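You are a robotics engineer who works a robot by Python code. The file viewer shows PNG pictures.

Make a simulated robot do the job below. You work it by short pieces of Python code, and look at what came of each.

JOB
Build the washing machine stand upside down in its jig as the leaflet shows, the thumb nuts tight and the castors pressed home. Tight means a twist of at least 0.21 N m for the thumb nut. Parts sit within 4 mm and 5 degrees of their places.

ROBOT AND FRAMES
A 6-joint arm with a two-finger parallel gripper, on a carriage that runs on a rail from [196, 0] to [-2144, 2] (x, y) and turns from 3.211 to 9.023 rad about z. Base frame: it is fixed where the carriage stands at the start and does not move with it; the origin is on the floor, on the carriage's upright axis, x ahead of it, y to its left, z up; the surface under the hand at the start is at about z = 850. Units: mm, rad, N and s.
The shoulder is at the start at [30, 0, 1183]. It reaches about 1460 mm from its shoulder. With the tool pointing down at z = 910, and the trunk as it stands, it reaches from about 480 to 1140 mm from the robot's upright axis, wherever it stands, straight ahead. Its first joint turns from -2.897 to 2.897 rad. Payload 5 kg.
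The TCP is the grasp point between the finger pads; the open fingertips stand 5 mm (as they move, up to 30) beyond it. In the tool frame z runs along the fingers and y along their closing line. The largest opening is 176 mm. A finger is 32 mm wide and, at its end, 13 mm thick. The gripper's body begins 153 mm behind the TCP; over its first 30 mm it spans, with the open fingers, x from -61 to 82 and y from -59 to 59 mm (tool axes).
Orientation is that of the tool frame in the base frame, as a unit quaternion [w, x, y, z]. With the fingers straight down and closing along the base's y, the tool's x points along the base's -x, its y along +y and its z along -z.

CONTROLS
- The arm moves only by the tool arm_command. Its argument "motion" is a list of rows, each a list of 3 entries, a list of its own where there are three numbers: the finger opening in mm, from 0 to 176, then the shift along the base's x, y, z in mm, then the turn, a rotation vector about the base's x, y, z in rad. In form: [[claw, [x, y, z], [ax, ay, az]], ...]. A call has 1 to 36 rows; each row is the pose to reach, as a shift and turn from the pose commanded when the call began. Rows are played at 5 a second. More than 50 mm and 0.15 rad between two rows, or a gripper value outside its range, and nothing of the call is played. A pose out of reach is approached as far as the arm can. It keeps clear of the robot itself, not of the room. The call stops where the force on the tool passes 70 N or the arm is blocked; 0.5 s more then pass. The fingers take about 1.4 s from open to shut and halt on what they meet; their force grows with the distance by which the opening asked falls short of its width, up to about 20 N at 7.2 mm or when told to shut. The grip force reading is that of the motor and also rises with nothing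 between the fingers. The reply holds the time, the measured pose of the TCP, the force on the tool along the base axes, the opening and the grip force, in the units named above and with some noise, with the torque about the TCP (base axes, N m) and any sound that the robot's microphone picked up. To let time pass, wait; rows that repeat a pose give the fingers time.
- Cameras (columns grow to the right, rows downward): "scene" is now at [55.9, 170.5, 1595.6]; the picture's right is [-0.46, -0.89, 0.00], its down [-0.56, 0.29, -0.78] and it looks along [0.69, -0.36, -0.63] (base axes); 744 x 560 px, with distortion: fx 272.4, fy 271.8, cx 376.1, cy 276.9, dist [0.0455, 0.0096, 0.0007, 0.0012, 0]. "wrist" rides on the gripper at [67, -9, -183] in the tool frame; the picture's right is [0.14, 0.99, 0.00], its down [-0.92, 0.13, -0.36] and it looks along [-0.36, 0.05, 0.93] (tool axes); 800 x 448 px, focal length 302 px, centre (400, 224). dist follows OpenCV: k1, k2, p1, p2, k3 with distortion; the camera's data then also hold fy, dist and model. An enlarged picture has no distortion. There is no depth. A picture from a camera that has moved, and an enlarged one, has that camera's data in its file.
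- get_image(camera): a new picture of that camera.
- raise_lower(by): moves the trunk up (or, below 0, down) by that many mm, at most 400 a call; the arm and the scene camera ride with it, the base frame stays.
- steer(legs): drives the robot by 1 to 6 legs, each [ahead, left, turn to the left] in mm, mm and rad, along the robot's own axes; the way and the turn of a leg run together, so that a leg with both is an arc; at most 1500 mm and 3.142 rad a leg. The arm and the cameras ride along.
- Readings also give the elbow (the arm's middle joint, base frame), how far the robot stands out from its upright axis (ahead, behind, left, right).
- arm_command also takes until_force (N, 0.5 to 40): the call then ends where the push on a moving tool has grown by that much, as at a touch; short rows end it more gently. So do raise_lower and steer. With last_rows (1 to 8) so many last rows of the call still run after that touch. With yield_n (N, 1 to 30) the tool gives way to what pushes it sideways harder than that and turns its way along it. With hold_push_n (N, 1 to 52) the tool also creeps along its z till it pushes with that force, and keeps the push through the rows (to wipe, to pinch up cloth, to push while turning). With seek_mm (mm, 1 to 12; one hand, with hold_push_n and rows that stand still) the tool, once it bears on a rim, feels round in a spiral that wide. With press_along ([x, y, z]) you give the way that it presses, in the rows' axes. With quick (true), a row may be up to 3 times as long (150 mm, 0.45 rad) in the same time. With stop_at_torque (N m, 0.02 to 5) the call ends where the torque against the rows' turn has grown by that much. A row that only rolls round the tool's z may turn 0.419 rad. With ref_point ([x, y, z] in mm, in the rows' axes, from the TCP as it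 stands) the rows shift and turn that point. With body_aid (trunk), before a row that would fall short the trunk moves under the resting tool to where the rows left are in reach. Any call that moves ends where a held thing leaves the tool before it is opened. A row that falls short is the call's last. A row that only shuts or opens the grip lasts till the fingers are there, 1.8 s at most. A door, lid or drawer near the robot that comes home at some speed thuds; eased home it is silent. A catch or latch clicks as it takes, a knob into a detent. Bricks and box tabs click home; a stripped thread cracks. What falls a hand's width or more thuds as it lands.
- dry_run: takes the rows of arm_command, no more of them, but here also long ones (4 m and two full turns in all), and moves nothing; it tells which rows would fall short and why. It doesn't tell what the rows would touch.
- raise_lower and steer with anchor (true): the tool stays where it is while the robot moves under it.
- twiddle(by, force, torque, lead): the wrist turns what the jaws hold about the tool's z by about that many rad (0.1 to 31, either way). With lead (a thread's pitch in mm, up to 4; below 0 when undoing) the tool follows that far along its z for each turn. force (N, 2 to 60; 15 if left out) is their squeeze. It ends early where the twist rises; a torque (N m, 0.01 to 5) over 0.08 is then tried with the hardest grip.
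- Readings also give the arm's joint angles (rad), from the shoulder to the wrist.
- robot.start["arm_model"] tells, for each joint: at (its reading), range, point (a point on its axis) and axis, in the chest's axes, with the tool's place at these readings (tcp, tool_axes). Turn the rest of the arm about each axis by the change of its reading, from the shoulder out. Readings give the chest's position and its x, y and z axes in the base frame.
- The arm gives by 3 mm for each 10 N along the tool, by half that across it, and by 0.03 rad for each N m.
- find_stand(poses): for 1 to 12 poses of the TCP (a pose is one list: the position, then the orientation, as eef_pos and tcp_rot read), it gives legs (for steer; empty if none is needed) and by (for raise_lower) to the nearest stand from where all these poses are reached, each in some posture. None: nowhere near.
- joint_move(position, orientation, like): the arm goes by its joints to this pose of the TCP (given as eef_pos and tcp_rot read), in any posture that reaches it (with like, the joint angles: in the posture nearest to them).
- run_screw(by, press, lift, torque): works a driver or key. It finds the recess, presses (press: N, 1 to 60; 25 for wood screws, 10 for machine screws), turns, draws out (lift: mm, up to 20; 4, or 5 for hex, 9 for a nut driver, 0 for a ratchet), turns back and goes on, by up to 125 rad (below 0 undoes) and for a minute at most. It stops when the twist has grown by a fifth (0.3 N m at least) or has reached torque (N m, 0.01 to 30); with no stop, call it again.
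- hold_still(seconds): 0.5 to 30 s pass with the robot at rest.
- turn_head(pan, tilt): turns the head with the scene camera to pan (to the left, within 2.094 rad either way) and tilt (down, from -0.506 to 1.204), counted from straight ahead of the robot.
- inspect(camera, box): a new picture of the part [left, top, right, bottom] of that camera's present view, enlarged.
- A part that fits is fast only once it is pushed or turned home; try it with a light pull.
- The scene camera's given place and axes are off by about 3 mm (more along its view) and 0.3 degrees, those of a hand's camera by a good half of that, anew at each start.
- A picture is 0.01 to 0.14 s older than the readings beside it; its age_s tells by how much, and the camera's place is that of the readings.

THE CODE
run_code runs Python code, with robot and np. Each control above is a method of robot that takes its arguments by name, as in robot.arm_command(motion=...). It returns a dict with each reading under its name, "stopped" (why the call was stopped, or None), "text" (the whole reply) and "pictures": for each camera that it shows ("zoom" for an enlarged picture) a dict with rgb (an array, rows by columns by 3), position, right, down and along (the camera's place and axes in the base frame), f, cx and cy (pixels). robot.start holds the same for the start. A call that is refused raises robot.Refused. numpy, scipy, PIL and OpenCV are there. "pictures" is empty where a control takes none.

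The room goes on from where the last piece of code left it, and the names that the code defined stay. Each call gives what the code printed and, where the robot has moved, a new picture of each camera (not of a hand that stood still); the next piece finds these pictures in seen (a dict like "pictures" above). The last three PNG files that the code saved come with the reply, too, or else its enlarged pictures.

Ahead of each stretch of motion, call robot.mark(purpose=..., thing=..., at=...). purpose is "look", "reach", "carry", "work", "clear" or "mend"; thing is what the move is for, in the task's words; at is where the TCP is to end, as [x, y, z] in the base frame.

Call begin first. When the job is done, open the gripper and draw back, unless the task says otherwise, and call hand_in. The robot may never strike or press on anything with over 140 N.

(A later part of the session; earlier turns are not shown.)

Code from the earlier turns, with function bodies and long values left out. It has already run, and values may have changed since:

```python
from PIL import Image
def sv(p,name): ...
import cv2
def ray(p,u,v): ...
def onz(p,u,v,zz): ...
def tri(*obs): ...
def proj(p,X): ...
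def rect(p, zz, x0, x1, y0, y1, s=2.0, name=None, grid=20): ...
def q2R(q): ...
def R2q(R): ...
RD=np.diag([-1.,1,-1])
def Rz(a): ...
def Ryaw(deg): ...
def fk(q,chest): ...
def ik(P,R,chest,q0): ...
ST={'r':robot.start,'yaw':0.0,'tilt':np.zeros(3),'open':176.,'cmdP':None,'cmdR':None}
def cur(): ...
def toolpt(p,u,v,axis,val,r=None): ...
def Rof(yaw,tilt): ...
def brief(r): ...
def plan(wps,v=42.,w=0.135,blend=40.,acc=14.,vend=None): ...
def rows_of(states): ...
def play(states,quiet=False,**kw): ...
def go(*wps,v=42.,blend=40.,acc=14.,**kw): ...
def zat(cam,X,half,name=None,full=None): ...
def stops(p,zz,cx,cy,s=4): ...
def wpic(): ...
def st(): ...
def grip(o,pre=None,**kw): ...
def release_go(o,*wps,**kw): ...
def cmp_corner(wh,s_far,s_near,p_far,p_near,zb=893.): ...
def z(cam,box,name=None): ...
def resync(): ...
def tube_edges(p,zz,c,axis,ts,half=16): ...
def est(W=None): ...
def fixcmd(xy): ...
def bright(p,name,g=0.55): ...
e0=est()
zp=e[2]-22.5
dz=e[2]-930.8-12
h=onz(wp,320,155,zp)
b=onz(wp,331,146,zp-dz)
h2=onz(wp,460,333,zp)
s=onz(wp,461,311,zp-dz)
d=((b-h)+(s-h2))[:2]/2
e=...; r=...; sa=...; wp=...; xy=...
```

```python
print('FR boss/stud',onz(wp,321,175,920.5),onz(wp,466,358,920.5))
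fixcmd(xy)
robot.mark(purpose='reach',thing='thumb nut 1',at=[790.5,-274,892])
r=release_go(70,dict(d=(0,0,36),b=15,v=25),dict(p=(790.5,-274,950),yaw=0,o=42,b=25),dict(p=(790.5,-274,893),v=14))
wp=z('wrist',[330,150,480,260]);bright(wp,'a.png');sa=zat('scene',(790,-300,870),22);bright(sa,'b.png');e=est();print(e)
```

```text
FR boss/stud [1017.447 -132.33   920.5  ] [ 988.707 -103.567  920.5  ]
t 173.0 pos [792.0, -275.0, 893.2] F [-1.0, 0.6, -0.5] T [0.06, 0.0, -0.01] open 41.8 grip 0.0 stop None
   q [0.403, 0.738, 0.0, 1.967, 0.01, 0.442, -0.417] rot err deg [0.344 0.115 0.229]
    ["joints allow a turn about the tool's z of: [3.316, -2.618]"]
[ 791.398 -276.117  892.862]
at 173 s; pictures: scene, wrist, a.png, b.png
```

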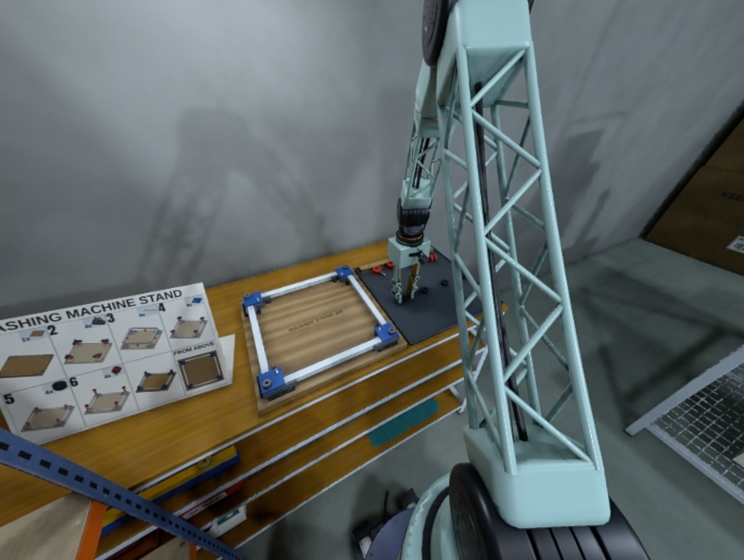

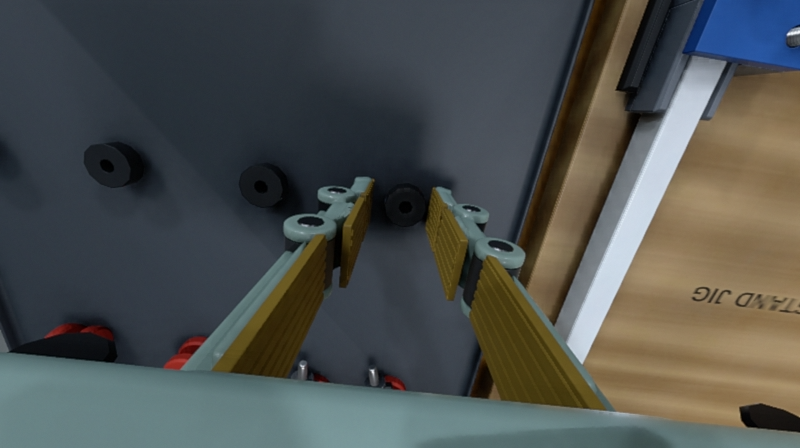

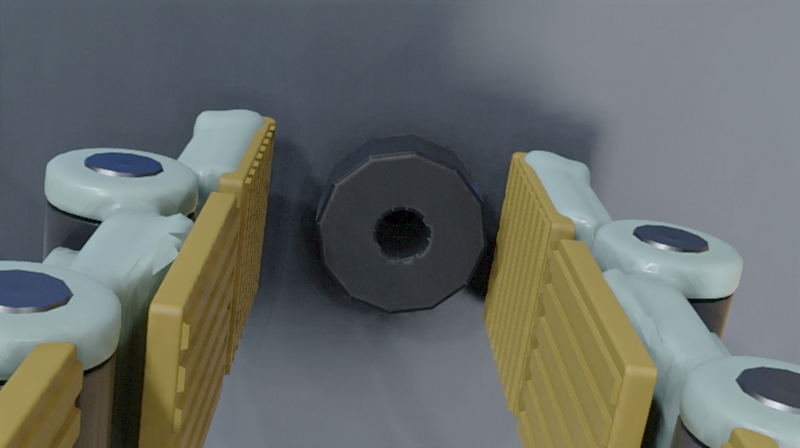

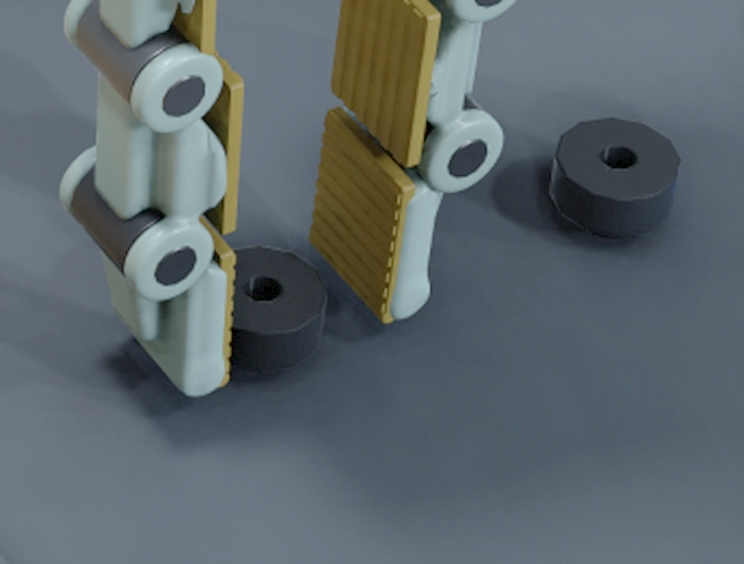

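```python
CAMT=np.array([67,-9,-183.])
def in_tool(p,u,v,zt):
    """point on the tool plane z=zt, using only the camera's own data"""
    Rc=np.array([p['right'],p['down'],p['along']]).T
    x=np.array([(u-p['cx'])/p['f'],(v-p['cy'])/p['f'],1.]); d=RCT@x
    return CAMT+d*(zt-CAMT[2])/d[2]
# camera axes in the tool frame, from the given figures
a_=np.array([-0.3595,0.0497,0.9318]);r_=np.array([0.1372,0.9905,0.0]);r_-=a_*(a_@r_);a_/=np.linalg.norm(a_);r_/=np.linalg.norm(r_)
RCT=np.array([r_,np.cross(a_,r_),a_]).T
P,R=cur();print(R.T@np.array([wp['right'],wp['down'],wp['along']]).T,'\n',RCT)
for zt in (27,29):
    c=[in_tool(wp,*uv,zt) for uv in [(275,120),(513,154),(485,318),(262,291)]];print(zt,np.array(c),np.mean(c,0))
for zt in (19,21,23): print('nut',in_tool(wp,402,234,zt),np.linalg.norm(in_tool(wp,318,222,zt)-in_tool(wp,485,246,zt)))
print(tri((wp,402,234),(sa,262,288)),tri((wp,275,120),(sa,388,323)),tri((wp,513,154),(sa,229,386)))
print('nut2',onz(sa,618,157,872),onz(sa,615,199,872),onz(sa,613,236,860),onz(sa,613,236,858))
```

```text
[[ 0.14  -0.923 -0.359]
 [ 0.99   0.131  0.05 ]
 [ 0.001 -0.362  0.932]] 
 [[ 0.137 -0.923 -0.36 ]
 [ 0.991  0.128  0.05 ]
 [ 0.    -0.363  0.932]]
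27 [[ 16.922 -20.391  27.   ]
 [ 16.629  21.544  27.   ]
 [-14.608  21.892  27.   ]
 [-14.949 -19.364  27.   ]] [ 0.999  0.92  27.   ]
29 [[ 16.445 -20.5    29.   ]
 [ 16.149  21.835  29.   ]
 [-15.385  22.187  29.   ]
 [-15.729 -19.463  29.   ]] [ 0.37   1.015 29.   ]
nut [ 1.967  3.892 19.   ] 29.188734796789213
nut [ 1.323  4.02  21.   ] 29.477732171014843
nut [ 0.679  4.147 23.   ] 29.766729545240484
(array([ 788.617, -272.181,  879.467]), [2.3, 2.3]) (array([ 773.232, -296.325,  871.776]), [1.3, 1.3]) (array([ 774.533, -254.887,  868.528]), [1.8, 1.8])
nut2 [ 797.098 -375.935  872.   ] [ 785.059 -366.553  872.   ] [ 784.721 -367.366  860.   ] [ 786.409 -368.829  858.   ]
at 173 s; pictures: none, as the robot has not moved
```

```python
r=grip(0,pre=[dict(d=(-0.9,2.8,-0.7),o=36)]);e0=est();print(e0)
if 25<r['opening']<31:
    robot.mark(purpose='carry',thing='thumb nut 1',at=[988.7,-103,957])
    r=go(dict(d=(0,0,12),b=3,v=5),dict(d=(0,0,72),b=25,v=22),dict(p=(988.5,-102.5,980),yaw=0,b=12),dict(p=(988.5,-102.5,965),v=10),acc=8)
    wp=z('wrist',[330,150,480,260]);bright(wp,'a.png');sa=zat('scene',(989,-103,920),16);bright(sa,'b.png',.7);e=est();print(e)
```

```text
t 173.8 pos [790.9, -272.1, 892.5] F [-0.1, 0.0, -0.4] T [0.0, 0.02, -0.04] open 30.2 grip 19.4 stop None
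   q [0.398, 0.737, 0.0, 1.977, 0.007, 0.426, -0.408] rot err deg [ 0.115 -0.115  0.229]
    ["joints allow a turn about the tool's z of: [3.316, -2.618]"]
[ 790.814 -272.083  891.976]
t 177.2 pos [988.7, -102.8, 964.9] F [-0.7, -0.5, -0.1] T [0.0, -0.04, 0.0] open 30.2 grip 19.3 stop None
   q [0.122, 0.798, 0.0, 1.574, 0.003, 0.766, -0.131] rot err deg [ 0.115 -0.115  0.229]
    ["joints allow a turn about the tool's z of: [3.142, -2.793]"]
[ 989.264 -103.933  964.876]
at 177 s; pictures: scene, wrist, a.png, b.png
```

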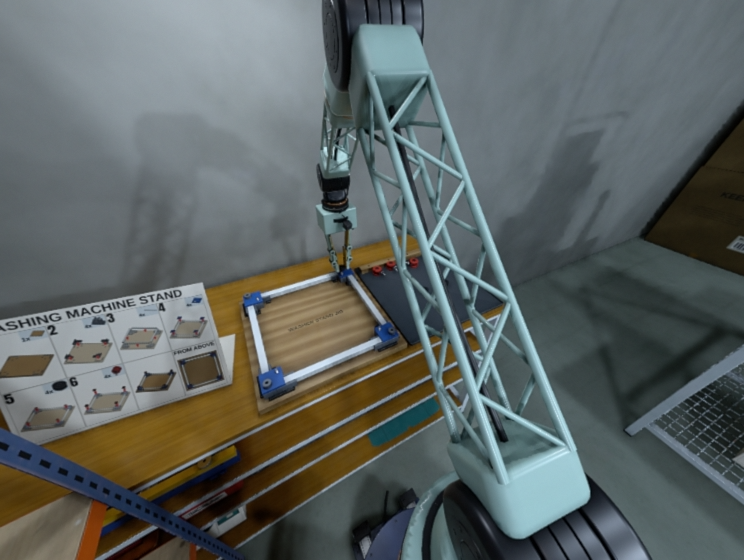

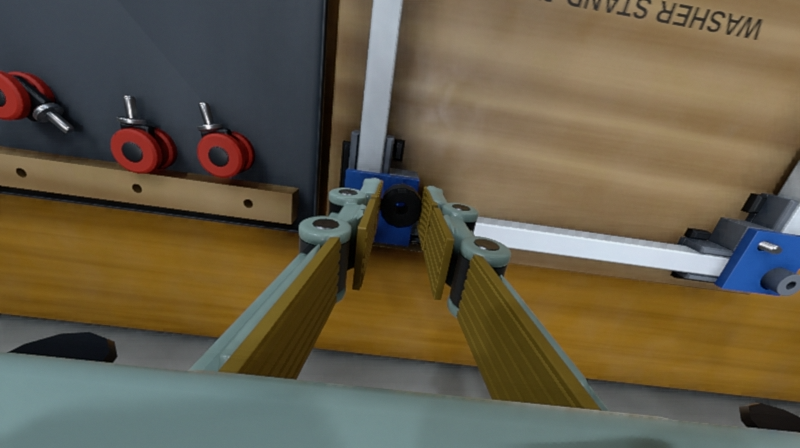

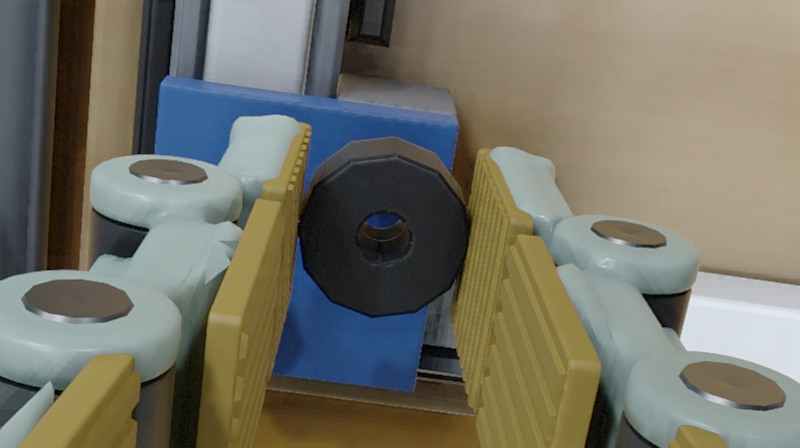

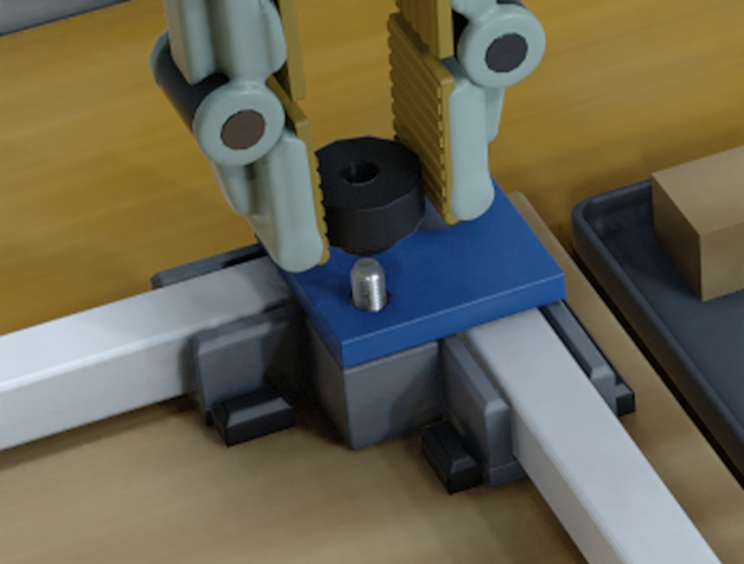

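```python
def camtcp(p):
    Rc=np.array([p['right'],p['down'],p['along']]).T; Rt=Rc@RCT.T
    return np.array(p['position'])-Rt@CAMT
zc=camtcp(wp)[2];print(camtcp(wp))
c=[onz(wp,*uv,908.3+zc-e[2]) for uv in [(160,84),(459,126),(415,390)]];print(np.array(c),np.linalg.norm(c[0]-c[1]),np.linalg.norm(c[2]-c[1]))
n=onz(wp,384,237,zc-19.5);print('nut',n,np.linalg.norm(onz(wp,300,227,zc-19.5)-onz(wp,469,249,zc-19.5)),in_tool(wp,384,237,19.5))
print('stud from plate',c[1][:2]+[13.2,-13.2], 'stud block',onz(wp,338,92,900.3),onz(wp,456,109,900.3))
print('scene stud',onz(sa,367,264,920.3),'nut',onz(sa,360,174,e[2]-19.5),'collar front',onz(sa,368,254,e[2]-36.7))
```

```text
[ 990.073 -105.018  964.945]
[[ 976.662 -150.078  908.369]
 [ 976.492  -90.803  908.369]
 [1034.909  -90.493  908.369]] 59.27603931637521 58.4177099257677
nut [ 989.296 -104.087  945.445] 29.56930246780656 [ 0.838  0.914 19.5  ]
stud from plate [ 989.692 -104.003] stud block [ 974.925 -115.443  900.3  ] [974.925 -91.192 900.3  ]
scene stud [ 993.216 -103.164  920.3  ] nut [ 995.707 -104.51   945.376] collar front [ 987.06  -101.631  928.176]
at 177 s; pictures: none, as the robot has not moved
```

```python
print('plate corners scene',[onz(sa,*uv,908.3) for uv in [(343,347),(564,274)]],'hole',onz(sa,370,299,908.3))
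for zz in (917,918,919,920): print(zz,onz(sa,367,264,zz))
print('nut side',onz(sa,362,211,945.4),[onz(sa,366,244,zz) for zz in (934,933)],[onz(sa,368,254,zz) for zz in (929,928)])
print(tri((wp,384,237),(sa,360,174)),tri((wp,459,126),(sa,343,347)),tri((wp,160,84),(sa,564,274)))
```

```text
plate corners scene [array([980.401, -90.826, 908.3  ]), array([ 981.995, -149.473,  908.3  ])] hole [ 994.709 -103.52   908.3  ]
917 [ 997.268 -104.503  917.   ]
918 [ 996.04  -104.097  918.   ]
919 [ 994.812 -103.691  919.   ]
920 [ 993.584 -103.286  920.   ]
nut side [981.885 -99.51  945.4  ] [array([ 983.711, -100.277,  934.   ]), array([ 984.95 , -100.687,  933.   ])] [array([ 986.044, -101.295,  929.   ]), array([ 987.277, -101.703,  928.   ])]
(array([ 988.212, -103.276,  950.584]), [1.2, 1.2]) (array([976.225, -90.345, 911.348]), [0.8, 0.8]) (array([ 975.901, -148.289,  913.203]), [1.1, 1.1])
at 177 s; pictures: none, as the robot has not moved
```

```python
xy=ST['cmdP'][:2]+[0.6,0.2]
r=go(dict(p=(*xy,962),b=1,v=2.5),dict(p=(*xy,947)),v=2.5,until_force=4)
wp=z('wrist',[330,150,480,260]);bright(wp,'a.png');sa=zat('scene',(989,-103,920),16);bright(sa,'b.png',.7);e=est();print(e)
```

```text
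t 179.4 pos [989.4, -102.6, 949.8] F [-0.4, 0.9, 0.2] T [0.05, 0.0, 0.0] open 30.2 grip 19.0 stop stopped in row 8: the force on the tool changed by as much as was asked; the commanded pose now lies on the row's line, as far along as the tool got
   q [0.122, 0.813, 0.0, 1.578, 0.005, 0.749, -0.131] rot err deg [0.229 0.    0.229]
    ["joints allow a turn about the tool's z of: [3.142, -2.793]", "stopped in row 8: the force on the tool changed by as much as was asked; the commanded pose now lies on the row's line, as far along as the tool got"]
[ 989.231 -102.95   950.319]
at 179 s; pictures: scene, wrist, a.png, b.png
```

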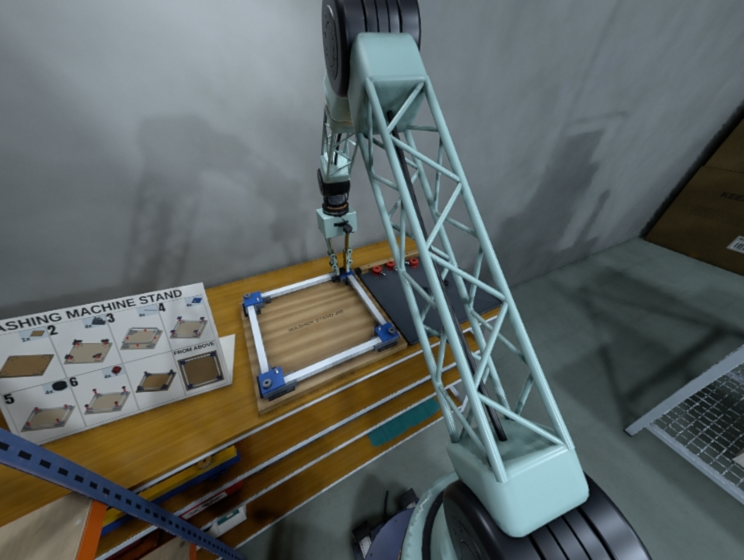

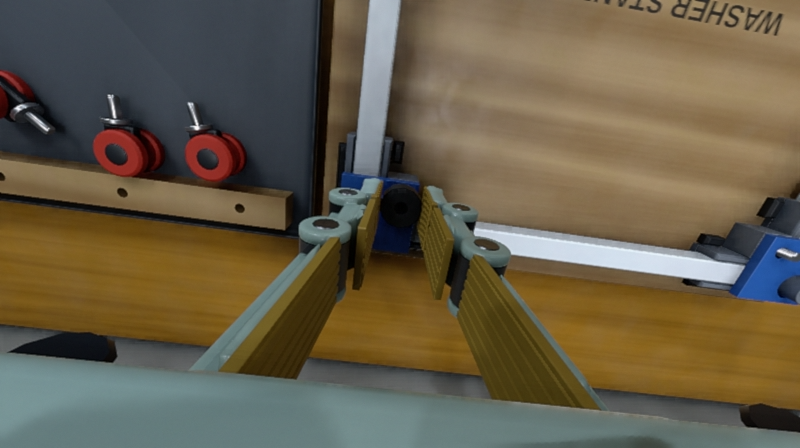

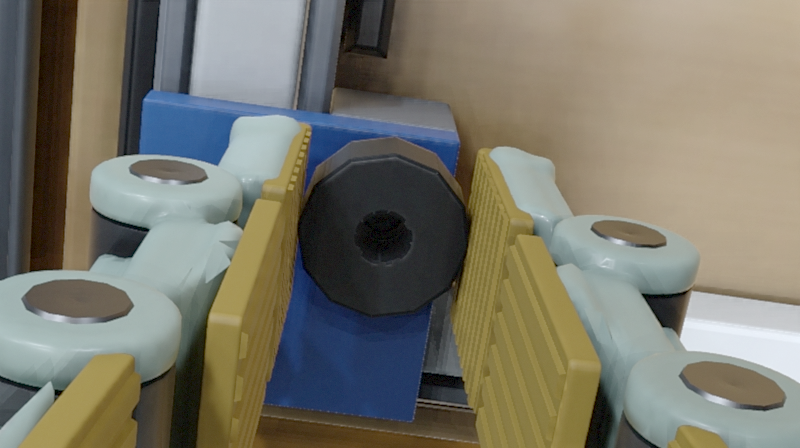

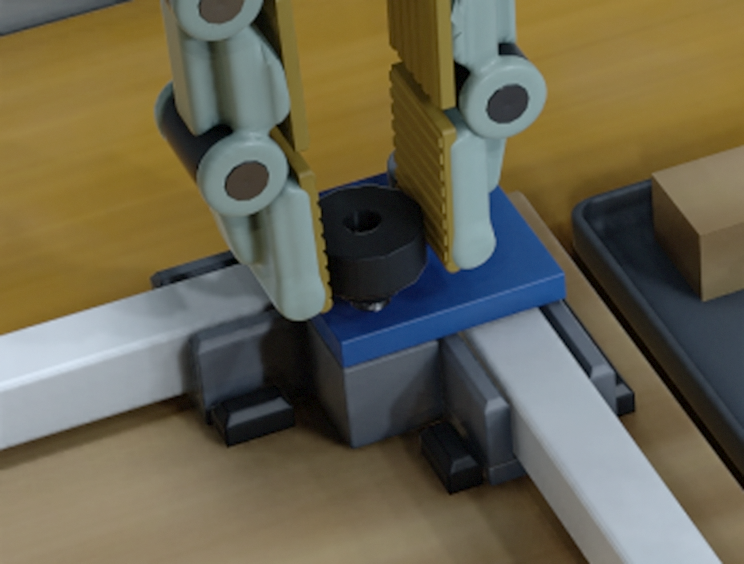

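```python
robot.mark(purpose='work',thing='thumb nut 1',at=[989,-103,945])
r=robot.twiddle(by=3.1,lead=1.25,torque=0.3);ST['r']=r;print(r['text'])
wp=z('wrist',[330,150,480,260]);bright(wp,'a.png');sa=zat('scene',(989,-103,920),16);bright(sa,'b.png',.7);e=est();print(e)
```

```text
clock: 194.5
eef_pos: [989.9, -102.4, 951.5]
tcp_rot: [0.002, 0.485, 0.874, 0.0]
contact_force: [-0.5, 0.5, -0.4]
mean force: [-0.24, -0.17, -0.25]
wrist_torque: [0.01, 0.03, 0.02]
opening: 45.2
grip_force: 0.0
joint angles: [0.122, 0.812, 0.0, 1.58, -0.002, 0.747, 0.892]
elbow: [637.2, -62.6, 1597.0]
trunk travel left (down, up): [-150.0, 200.0]
robot x, y, heading: [107.8, -1.9, 0.002]
stands out: [951.0, 2483.0, 358.0, 247.0]
chest position: [107.8, 0.7, 1182.5]
chest axes: [[1.0, 0.0014, 0.0], [-0.0014, 1.0, 0.0], [0.0, 0.0, 1.0]]
head pan, tilt: [-0.48, 0.682]
fingers rolled: 3.107
strokes: 3
[ 989.564 -103.073  952.027]
at 195 s; pictures: scene, wrist, a.png, b.png
```

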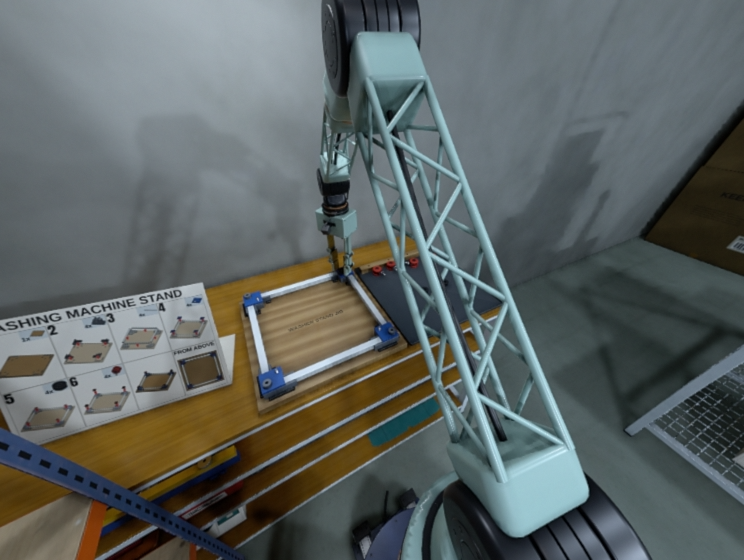

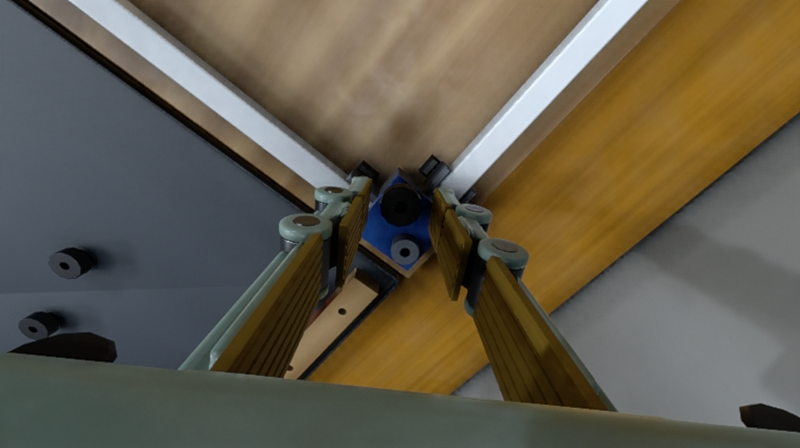

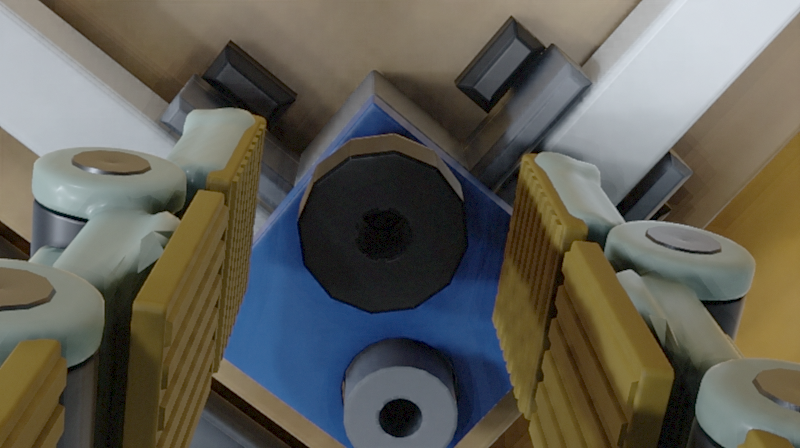

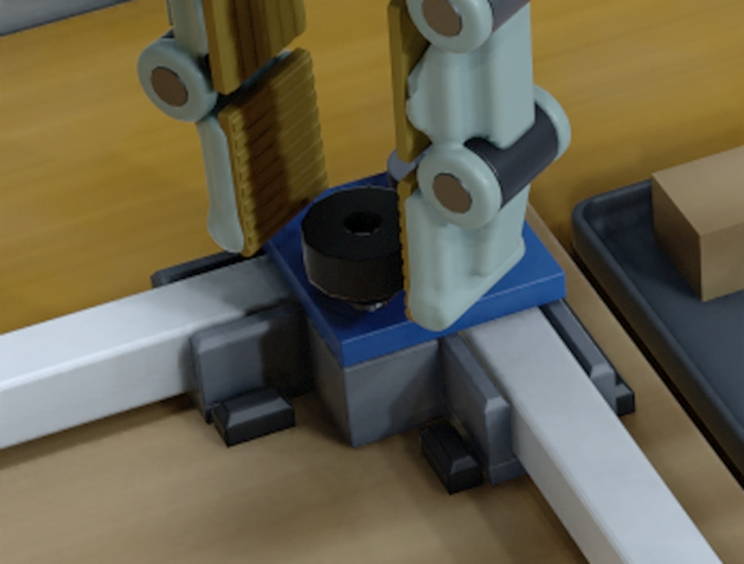

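```python
print('nut in tool',in_tool(wp,384,234,22))
ST['yaw']=-58.3;ST['tilt']=np.zeros(3);ST['cmdR']=None;ST['open']=45.;ST['cmdP']=np.array([xy[0],xy[1],e[2]])
FRAC=[0.24,0.5,0.76,0.95,1.0]
def back_rows(s,y0,dz,dxy=(0,0)):
    S=[];a=s[3];n=abs(y0-a)
    fr=FRAC if n>62 else ([0.3,0.62,0.9,1.0] if n>40 else ([0.45,0.85,1.0] if n>8 else [1.0]))
    for f in fr:
        s=s.copy();s[3]=a+(y0-a)*f
        if f==1.0: s[2]+=dz;s[:2]+=dxy
        S.append(s)
    return S
def strokes(n,y0,span=86.,og=25.5,oo=38.,dz0=None,dxy=(0,0),lead=1.25,**kw):
    s=st();S=[]
    for i in range(n):
        if s[7]<oo-1: s=s.copy();s[7]=oo;S.append(s)
        dz=-lead*span/360 if (i>0 or dz0 is None) else dz0
        S+=back_rows(s,y0,dz,dxy if i==0 else (0,0));s=S[-1].copy();s[7]=og;S.append(s)
        for f in FRAC:
            s=s.copy();s[3]=y0-span*f;S.append(s)
    return play(S,**kw)
def nutpic(X,name=None):
    p=zat('scene',X,16)
    if name: bright(p,name,.7)
    return p
sN0=sa
r=strokes(3,-2,dz0=-1.3)
sN1=nutpic((989,-103,920),'b.png');wp=z('wrist',[330,150,480,260]);bright(wp,'a.png');print(est())
```

```text
nut in tool [ 0.569  0.959 22.   ]
t 205.2 pos [990.3, -102.7, 949.7] F [-1.2, 0.7, 0.6] T [0.04, 0.06, 0.06] open 27.6 grip 5.1 stop None
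   q [0.122, 0.815, 0.0, 1.58, 0.0, 0.747, 1.41] rot err deg [ 0.003 -0.162  0.269]
    ["joints allow a turn about the tool's z of: [1.571, -4.363]"]
[ 989.931 -102.74   949.365]
at 205 s; pictures: scene, wrist, b.png, a.png
```

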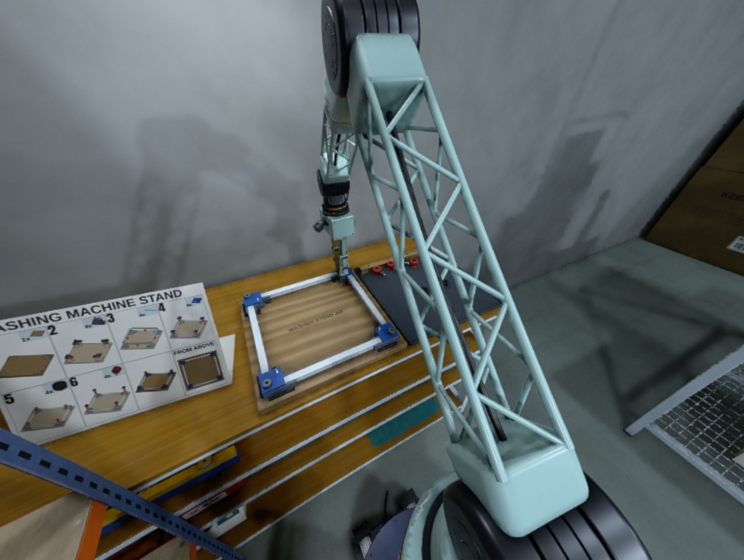

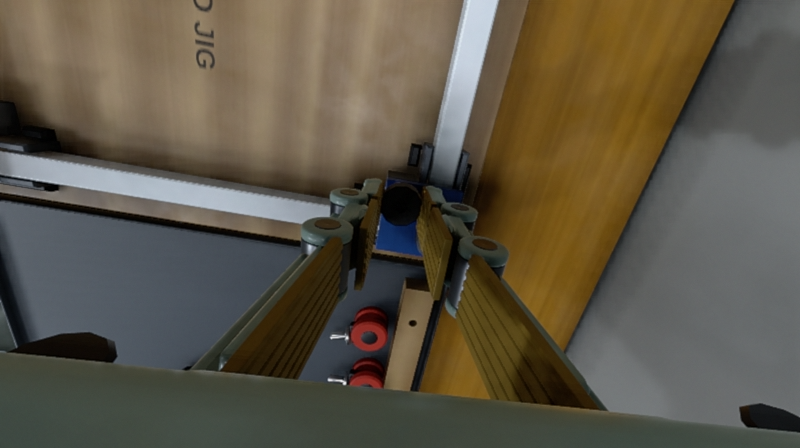

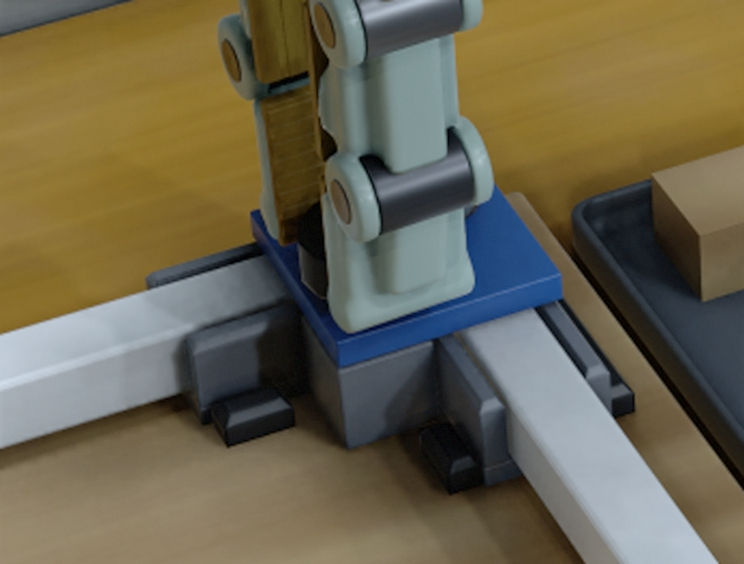

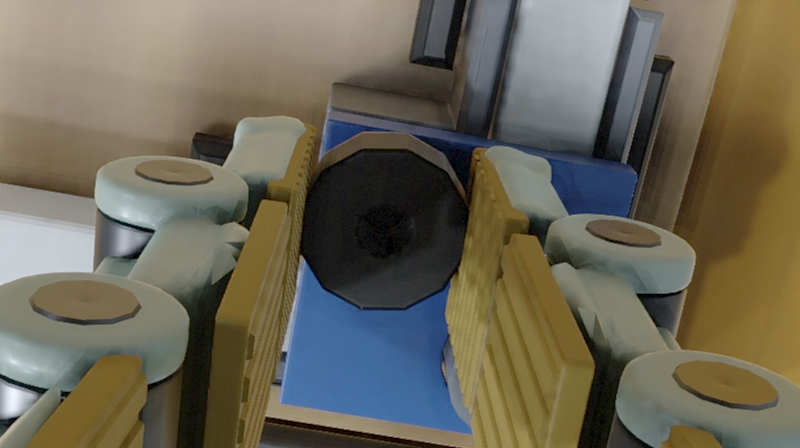

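```python
def cyc(n,y0,first_back=False,span=86.,og=25.,oo=38.,lead=1.25,**kw):
    s=st();S=[]
    def reset(s):
        s=s.copy();s[7]=oo;S.append(s);S.extend(back_rows(s,y0,-lead*abs(y0-s[3])/360));s=S[-1].copy();s[7]=og;S.append(s);return s
    if first_back: s=reset(s)
    for i in range(n):
        for f in FRAC:
            s=s.copy();s[3]=y0-span*f;S.append(s)
        s=reset(s)
    return play(S,**kw)
r=cyc(2,-2,first_back=True)
sN1=nutpic((989,-103,920),'b.png');print(est())
r=cyc(3,-2)
sN2=nutpic((989,-103,920),'c.png');print(est())
```

```text
t 215.7 pos [989.2, -102.2, 949.0] F [-0.2, 0.2, 0.7] T [-0.03, -0.01, -0.03] open 29.6 grip 9.8 stop None
   q [0.122, 0.815, 0.0, 1.583, 0.003, 0.738, -0.099] rot err deg [ 0.111 -0.231  0.625]
    ["joints allow a turn about the tool's z of: [2.967, -2.793]"]
[ 988.866 -102.127  948.293]
t 227.3 pos [989.7, -102.4, 946.6] F [-2.6, 1.6, 0.8] T [0.02, 0.09, 0.07] open 30.1 grip 12.0 stop None
   q [0.122, 0.817, 0.0, 1.578, 0.005, 0.747, -0.098] rot err deg [ 0.115 -0.002  0.396]
    ["joints allow a turn about the tool's z of: [2.967, -2.793]"]
[ 989.865 -102.757  947.208]
at 227 s; pictures: scene, wrist, b.png, c.png
```

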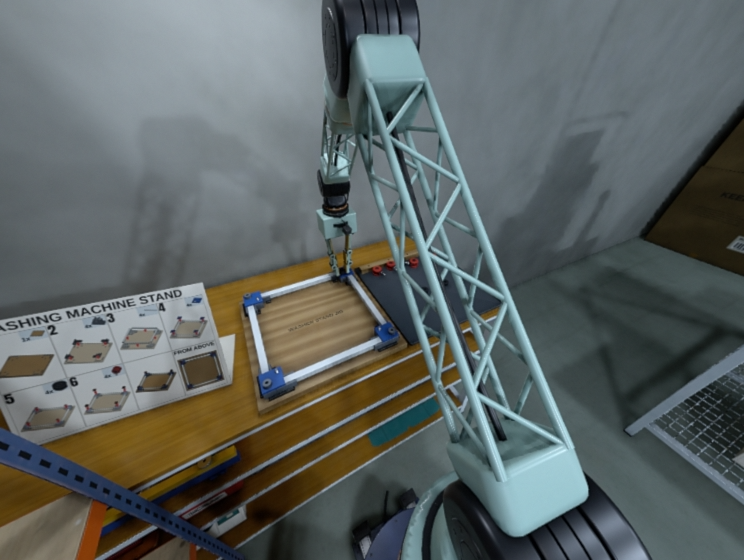

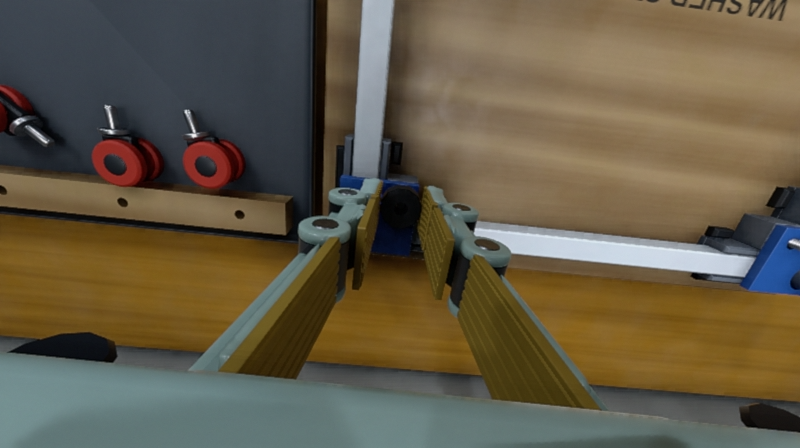

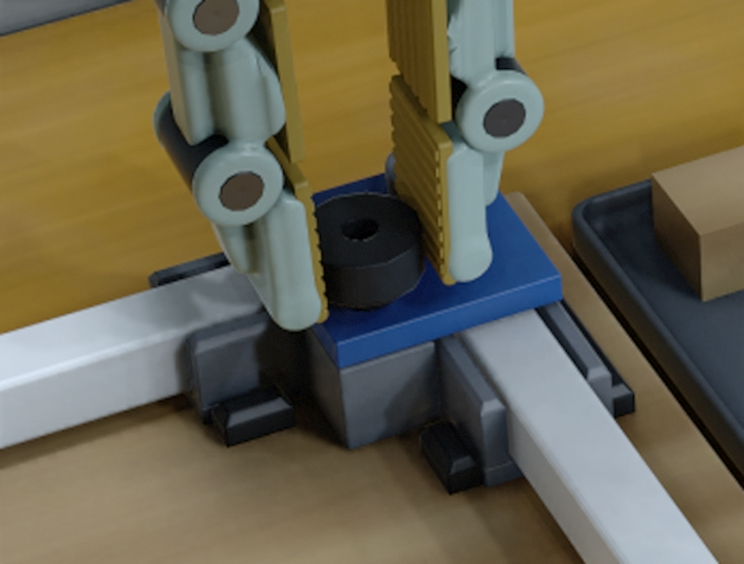

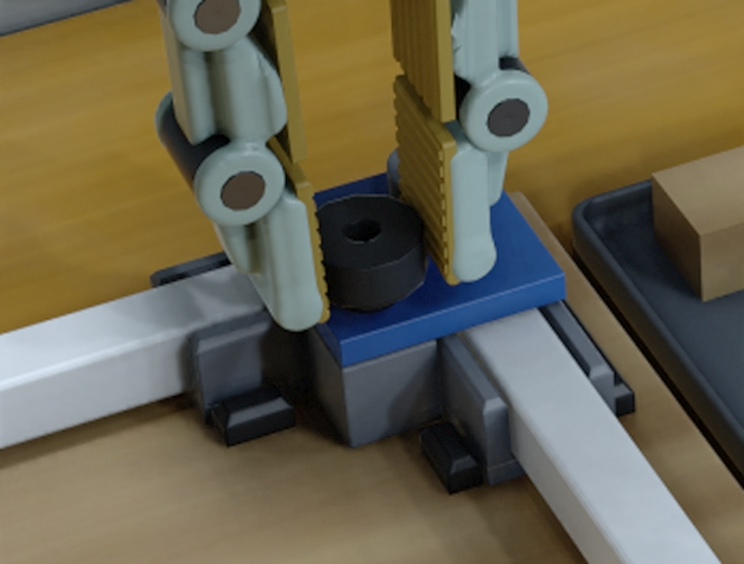

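```python
for zz in (925,927,929,931): print(zz,onz(sN2,362,230,zz),onz(sN2,360,221.5,zz))
p=zat('scene',(989,-103,915),8);bright(p,'a.png',.5)
Image.fromarray(np.hstack([cv2.resize((255*(np.asarray(q['rgb'])[180:340,290:450]/255.)**.45).astype(np.uint8),None,fx=3,fy=3,interpolation=cv2.INTER_CUBIC) for q in (sN0,sN1,sN2)])).save('b.png')
wp=z('wrist',[360,170,440,235]);bright(wp,'c.png',.45)
```

```text
925 [1000.501 -105.101  925.   ] [1003.882 -105.928  925.   ]
927 [ 998.006 -104.278  927.   ] [1001.376 -105.103  927.   ]
929 [ 995.511 -103.455  929.   ] [ 998.871 -104.277  929.   ]
931 [ 993.015 -102.632  931.   ] [ 996.365 -103.452  931.   ]
at 227 s; pictures: a.png, b.png, c.png
```

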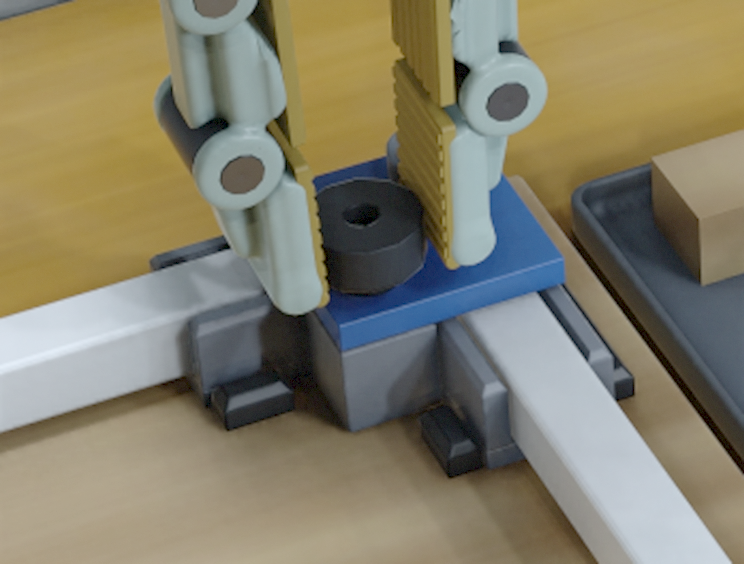

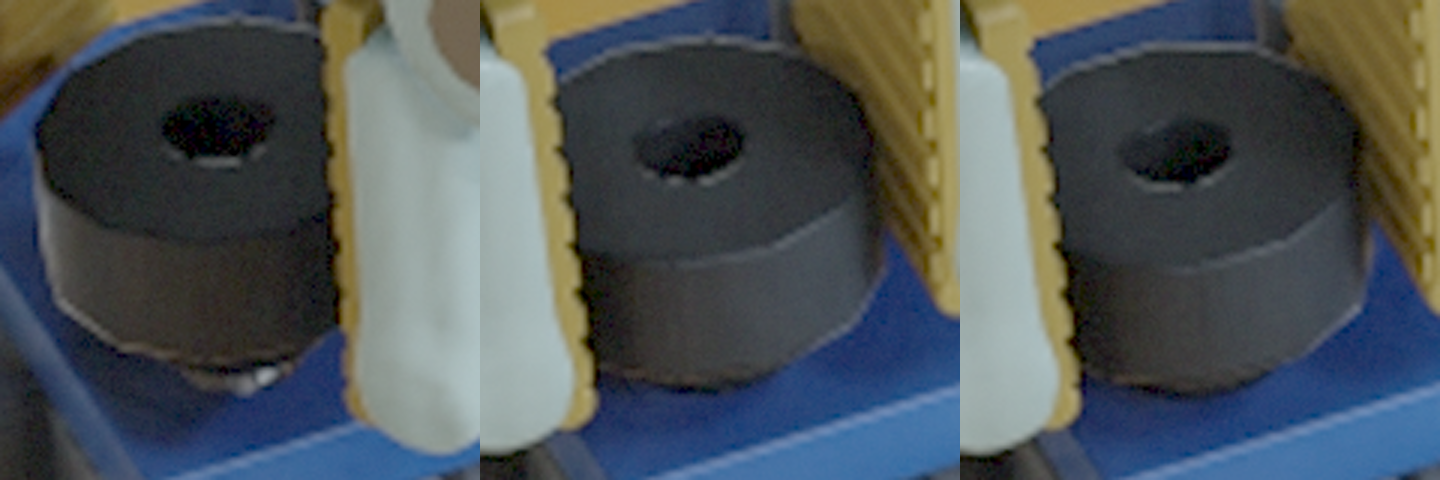

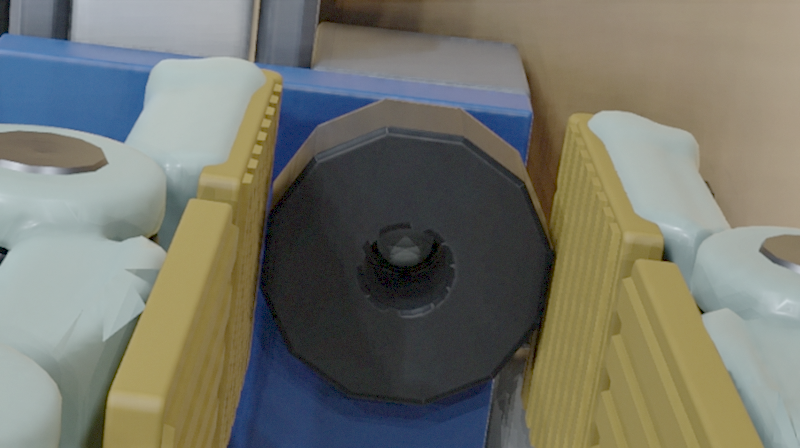

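```python
def yaw_now():
    P,R=cur();M=R@RD.T;y=np.degrees(np.arctan2(M[1,0],M[0,0]))
    return y
def after_stop(r,zc=None):
    if r['stopped']:
        ST['yaw']=yaw_now(); ST['cmdP']=np.array([NXY[0],NXY[1],est()[2] if zc is None else zc]); print('   yaw',ST['yaw'])
NXY=ST['cmdP'][:2].copy();print(ST['cmdP'])
for k in range(2):
    zc=ST['cmdP'][2]
    r=cyc(3,-2,stop_at_torque=0.16)
    after_stop(r)
    if r['stopped']: break
sN3=nutpic((989,-103,920),'c.png');print(est())
```

```text
[ 989.1   -102.3    948.338]
t 238.3 pos [988.6, -101.4, 945.4] F [0.4, 0.9, -0.5] T [-0.01, -0.02, -0.01] open 29.1 grip 9.5 stop None
   q [0.122, 0.817, 0.0, 1.58, 0.005, 0.742, -0.094] rot err deg [ 0.225 -0.233  0.281]
    ["joints allow a turn about the tool's z of: [2.967, -2.793]"]
t 249.3 pos [990.3, -102.1, 946.0] F [-0.9, 0.6, 0.8] T [0.02, 0.0, 0.03] open 29.1 grip 7.1 stop None
   q [0.122, 0.817, 0.0, 1.583, 0.003, 0.737, -0.096] rot err deg [ 0.109 -0.346  0.396]
    ["joints allow a turn about the tool's z of: [2.967, -2.793]"]
[ 990.314 -102.715  945.561]
at 249 s; pictures: scene, wrist, c.png
```

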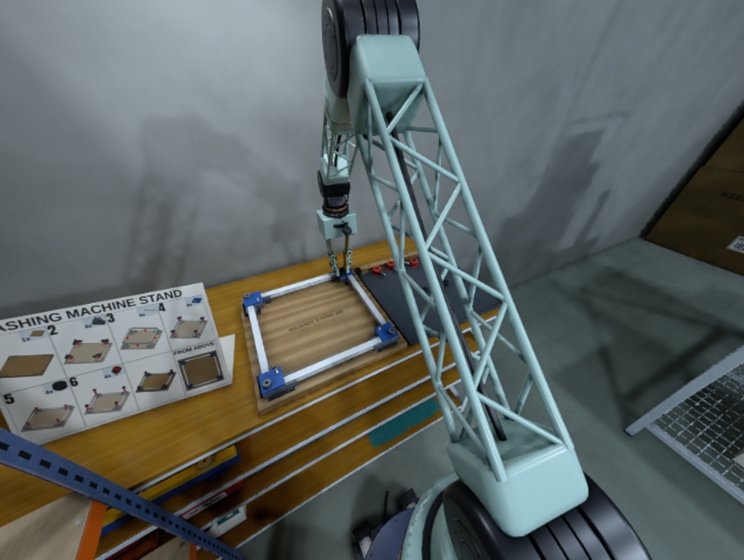

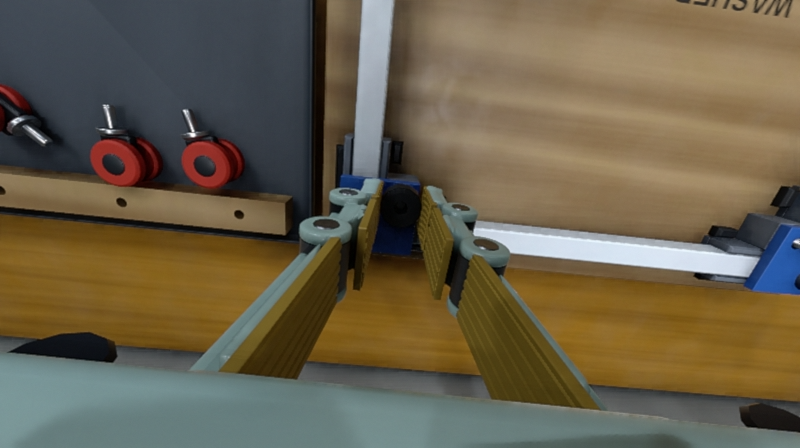

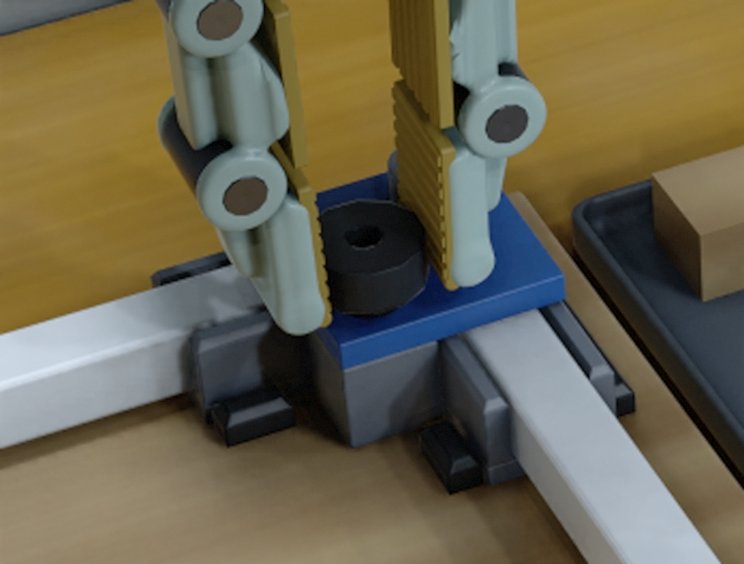

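```python
def fwd(y_end,step,**kw):
    s=st();n=int(np.ceil(abs(y_end-s[3])/step));S=[]
    a=s[3]
    for i in range(1,n+1):
        s=s.copy();s[3]=a+(y_end-a)*i/n;S.append(s)
    zc=s[2]
    r=play(S[:36],**kw);after_stop(r,zc);return r
def reset_grip(y0,og=25.,oo=38.,lead=1.25,dz=None):
    s=st();s[7]=oo;S=[s];S+=back_rows(s,y0,-lead*abs(y0-s[3])/360 if dz is None else dz);s=S[-1].copy();s[7]=og;S.append(s)
    return play(S,quiet=True)
for k in range(4):
    r=fwd(-88,12.5,stop_at_torque=0.12)
    if r['stopped']: break
    reset_grip(-2)
sN3=nutpic((989,-103,920),'c.png');print(k,r['text'])
```

```text
t 252.2 pos [989.9, -102.0, 945.8] F [-0.9, 0.6, -0.4] T [0.02, 0.08, -0.02] open 28.9 grip 9.2 stop stopped in row 7: the torque grew by the amount asked; the commanded pose is now the measured one
   q [0.12, 0.819, 0.0, 1.58, -0.003, 0.742, 1.107] rot err deg [-0.326 -0.006 18.044]
    ["joints allow a turn about the tool's z of: [1.92, -4.014]", 'stopped in row 7: the torque grew by the amount asked; the commanded pose is now the measured one']
   yaw -69.95570720846301
0 clock: 252.2
eef_pos: [989.9, -102.0, 945.8]
tcp_rot: [0.002, 0.573, 0.819, -0.002]
contact_force: [-0.9, 0.6, -0.4]
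wrist_torque: [0.02, 0.08, -0.02]
opening: 28.9
grip_force: 9.2
joint angles: [0.12, 0.819, 0.0, 1.58, -0.003, 0.742, 1.107]
elbow: [641.0, -58.9, 1596.1]
joints allow a turn about the tool's z of: [1.92, -4.014]
trunk travel left (down, up): [-150.0, 200.0]
robot x, y, heading: [107.8, -1.9, 0.002]
stands out: [950.0, 2483.0, 358.0, 247.0]
chest position: [107.8, 0.7, 1182.5]
chest axes: [[1.0, 0.0014, 0.0], [-0.0014, 1.0, 0.0], [0.0, 0.0, 1.0]]
head pan, tilt: [-0.48, 0.682]
stopped in row 7: the torque grew by the amount asked; the commanded pose is now the measured one
at 252 s; pictures: scene, wrist, c.png
```

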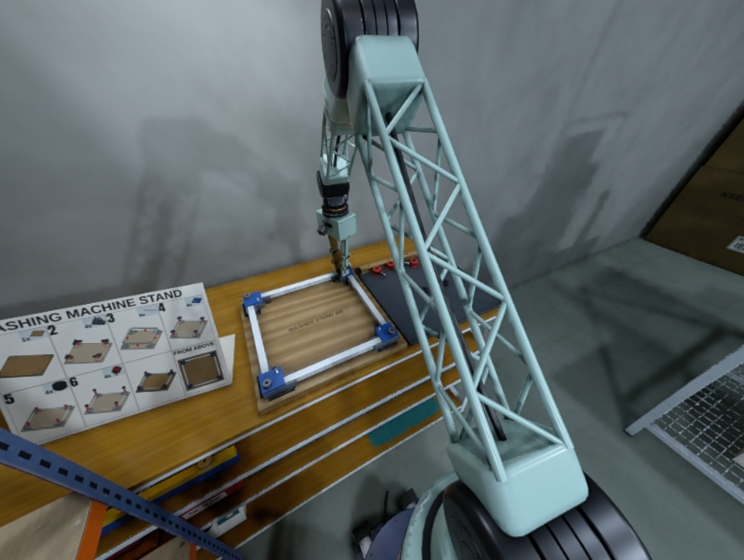

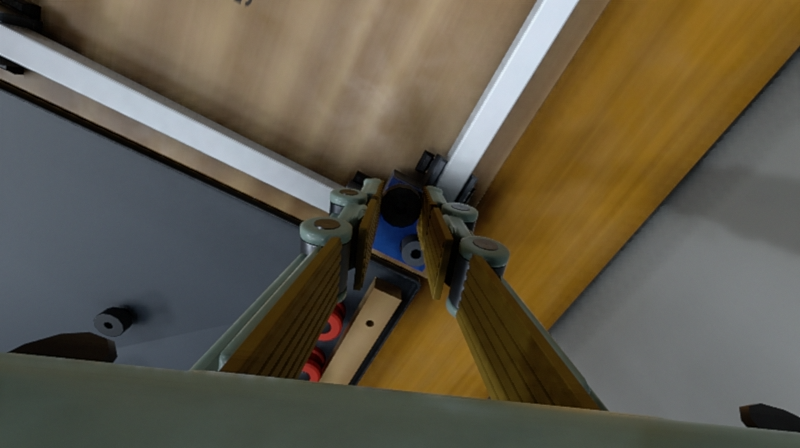

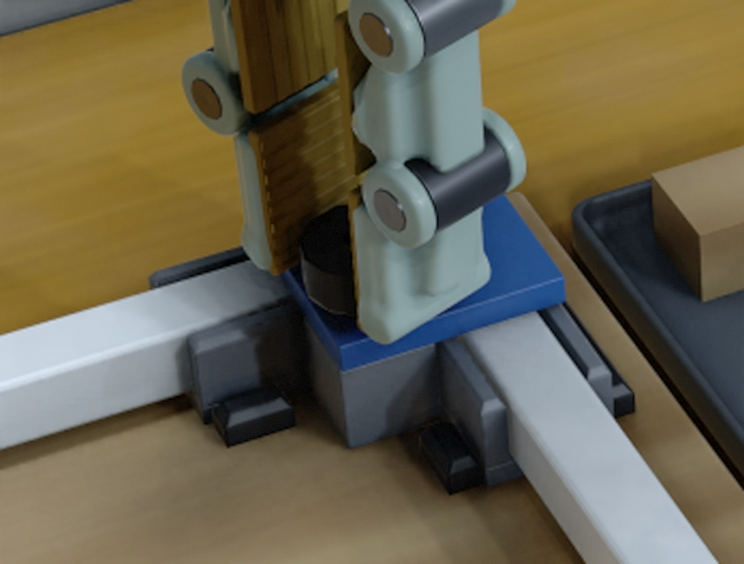

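```python
def tighten(y_end,step=1.6,tq=0.29):
    s=st();s[7]=0;S=[s];a=s[3];n=min(35,int(np.ceil(abs(y_end-a)/step)))
    for i in range(1,n+1):
        s=s.copy();s[3]=a+(y_end-a)*i/n;S.append(s)
    zc=s[2];r=play(S,stop_at_torque=tq);after_stop(r,zc);return r
r=tighten(-89)
sN3=nutpic((989,-103,920),'c.png');print(r['text'])
```

```text
t 256.1 pos [988.6, -102.5, 945.9] F [-0.2, 1.0, 0.3] T [0.01, -0.13, 0.16] open 28.9 grip 19.6 stop None
   q [0.12, 0.819, 0.0, 1.58, -0.003, 0.742, 1.429] rot err deg [-0.244  0.079  0.459]
    ["joints allow a turn about the tool's z of: [1.571, -4.363]"]
clock: 256.1
eef_pos: [988.6, -102.5, 945.9]
tcp_rot: [0.001, 0.698, 0.716, -0.002]
contact_force: [-0.2, 1.0, 0.3]
wrist_torque: [0.01, -0.13, 0.16]
opening: 28.9
grip_force: 19.6
joint angles: [0.12, 0.819, 0.0, 1.58, -0.003, 0.742, 1.429]
elbow: [641.0, -58.9, 1596.1]
joints allow a turn about the tool's z of: [1.571, -4.363]
trunk travel left (down, up): [-150.0, 200.0]
robot x, y, heading: [107.8, -1.9, 0.002]
stands out: [942.0, 2483.0, 358.0, 247.0]
chest position: [107.8, 0.7, 1182.5]
chest axes: [[1.0, 0.0014, 0.0], [-0.0014, 1.0, 0.0], [0.0, 0.0, 1.0]]
head pan, tilt: [-0.48, 0.682]
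at 256 s; pictures: scene, wrist, c.png
```

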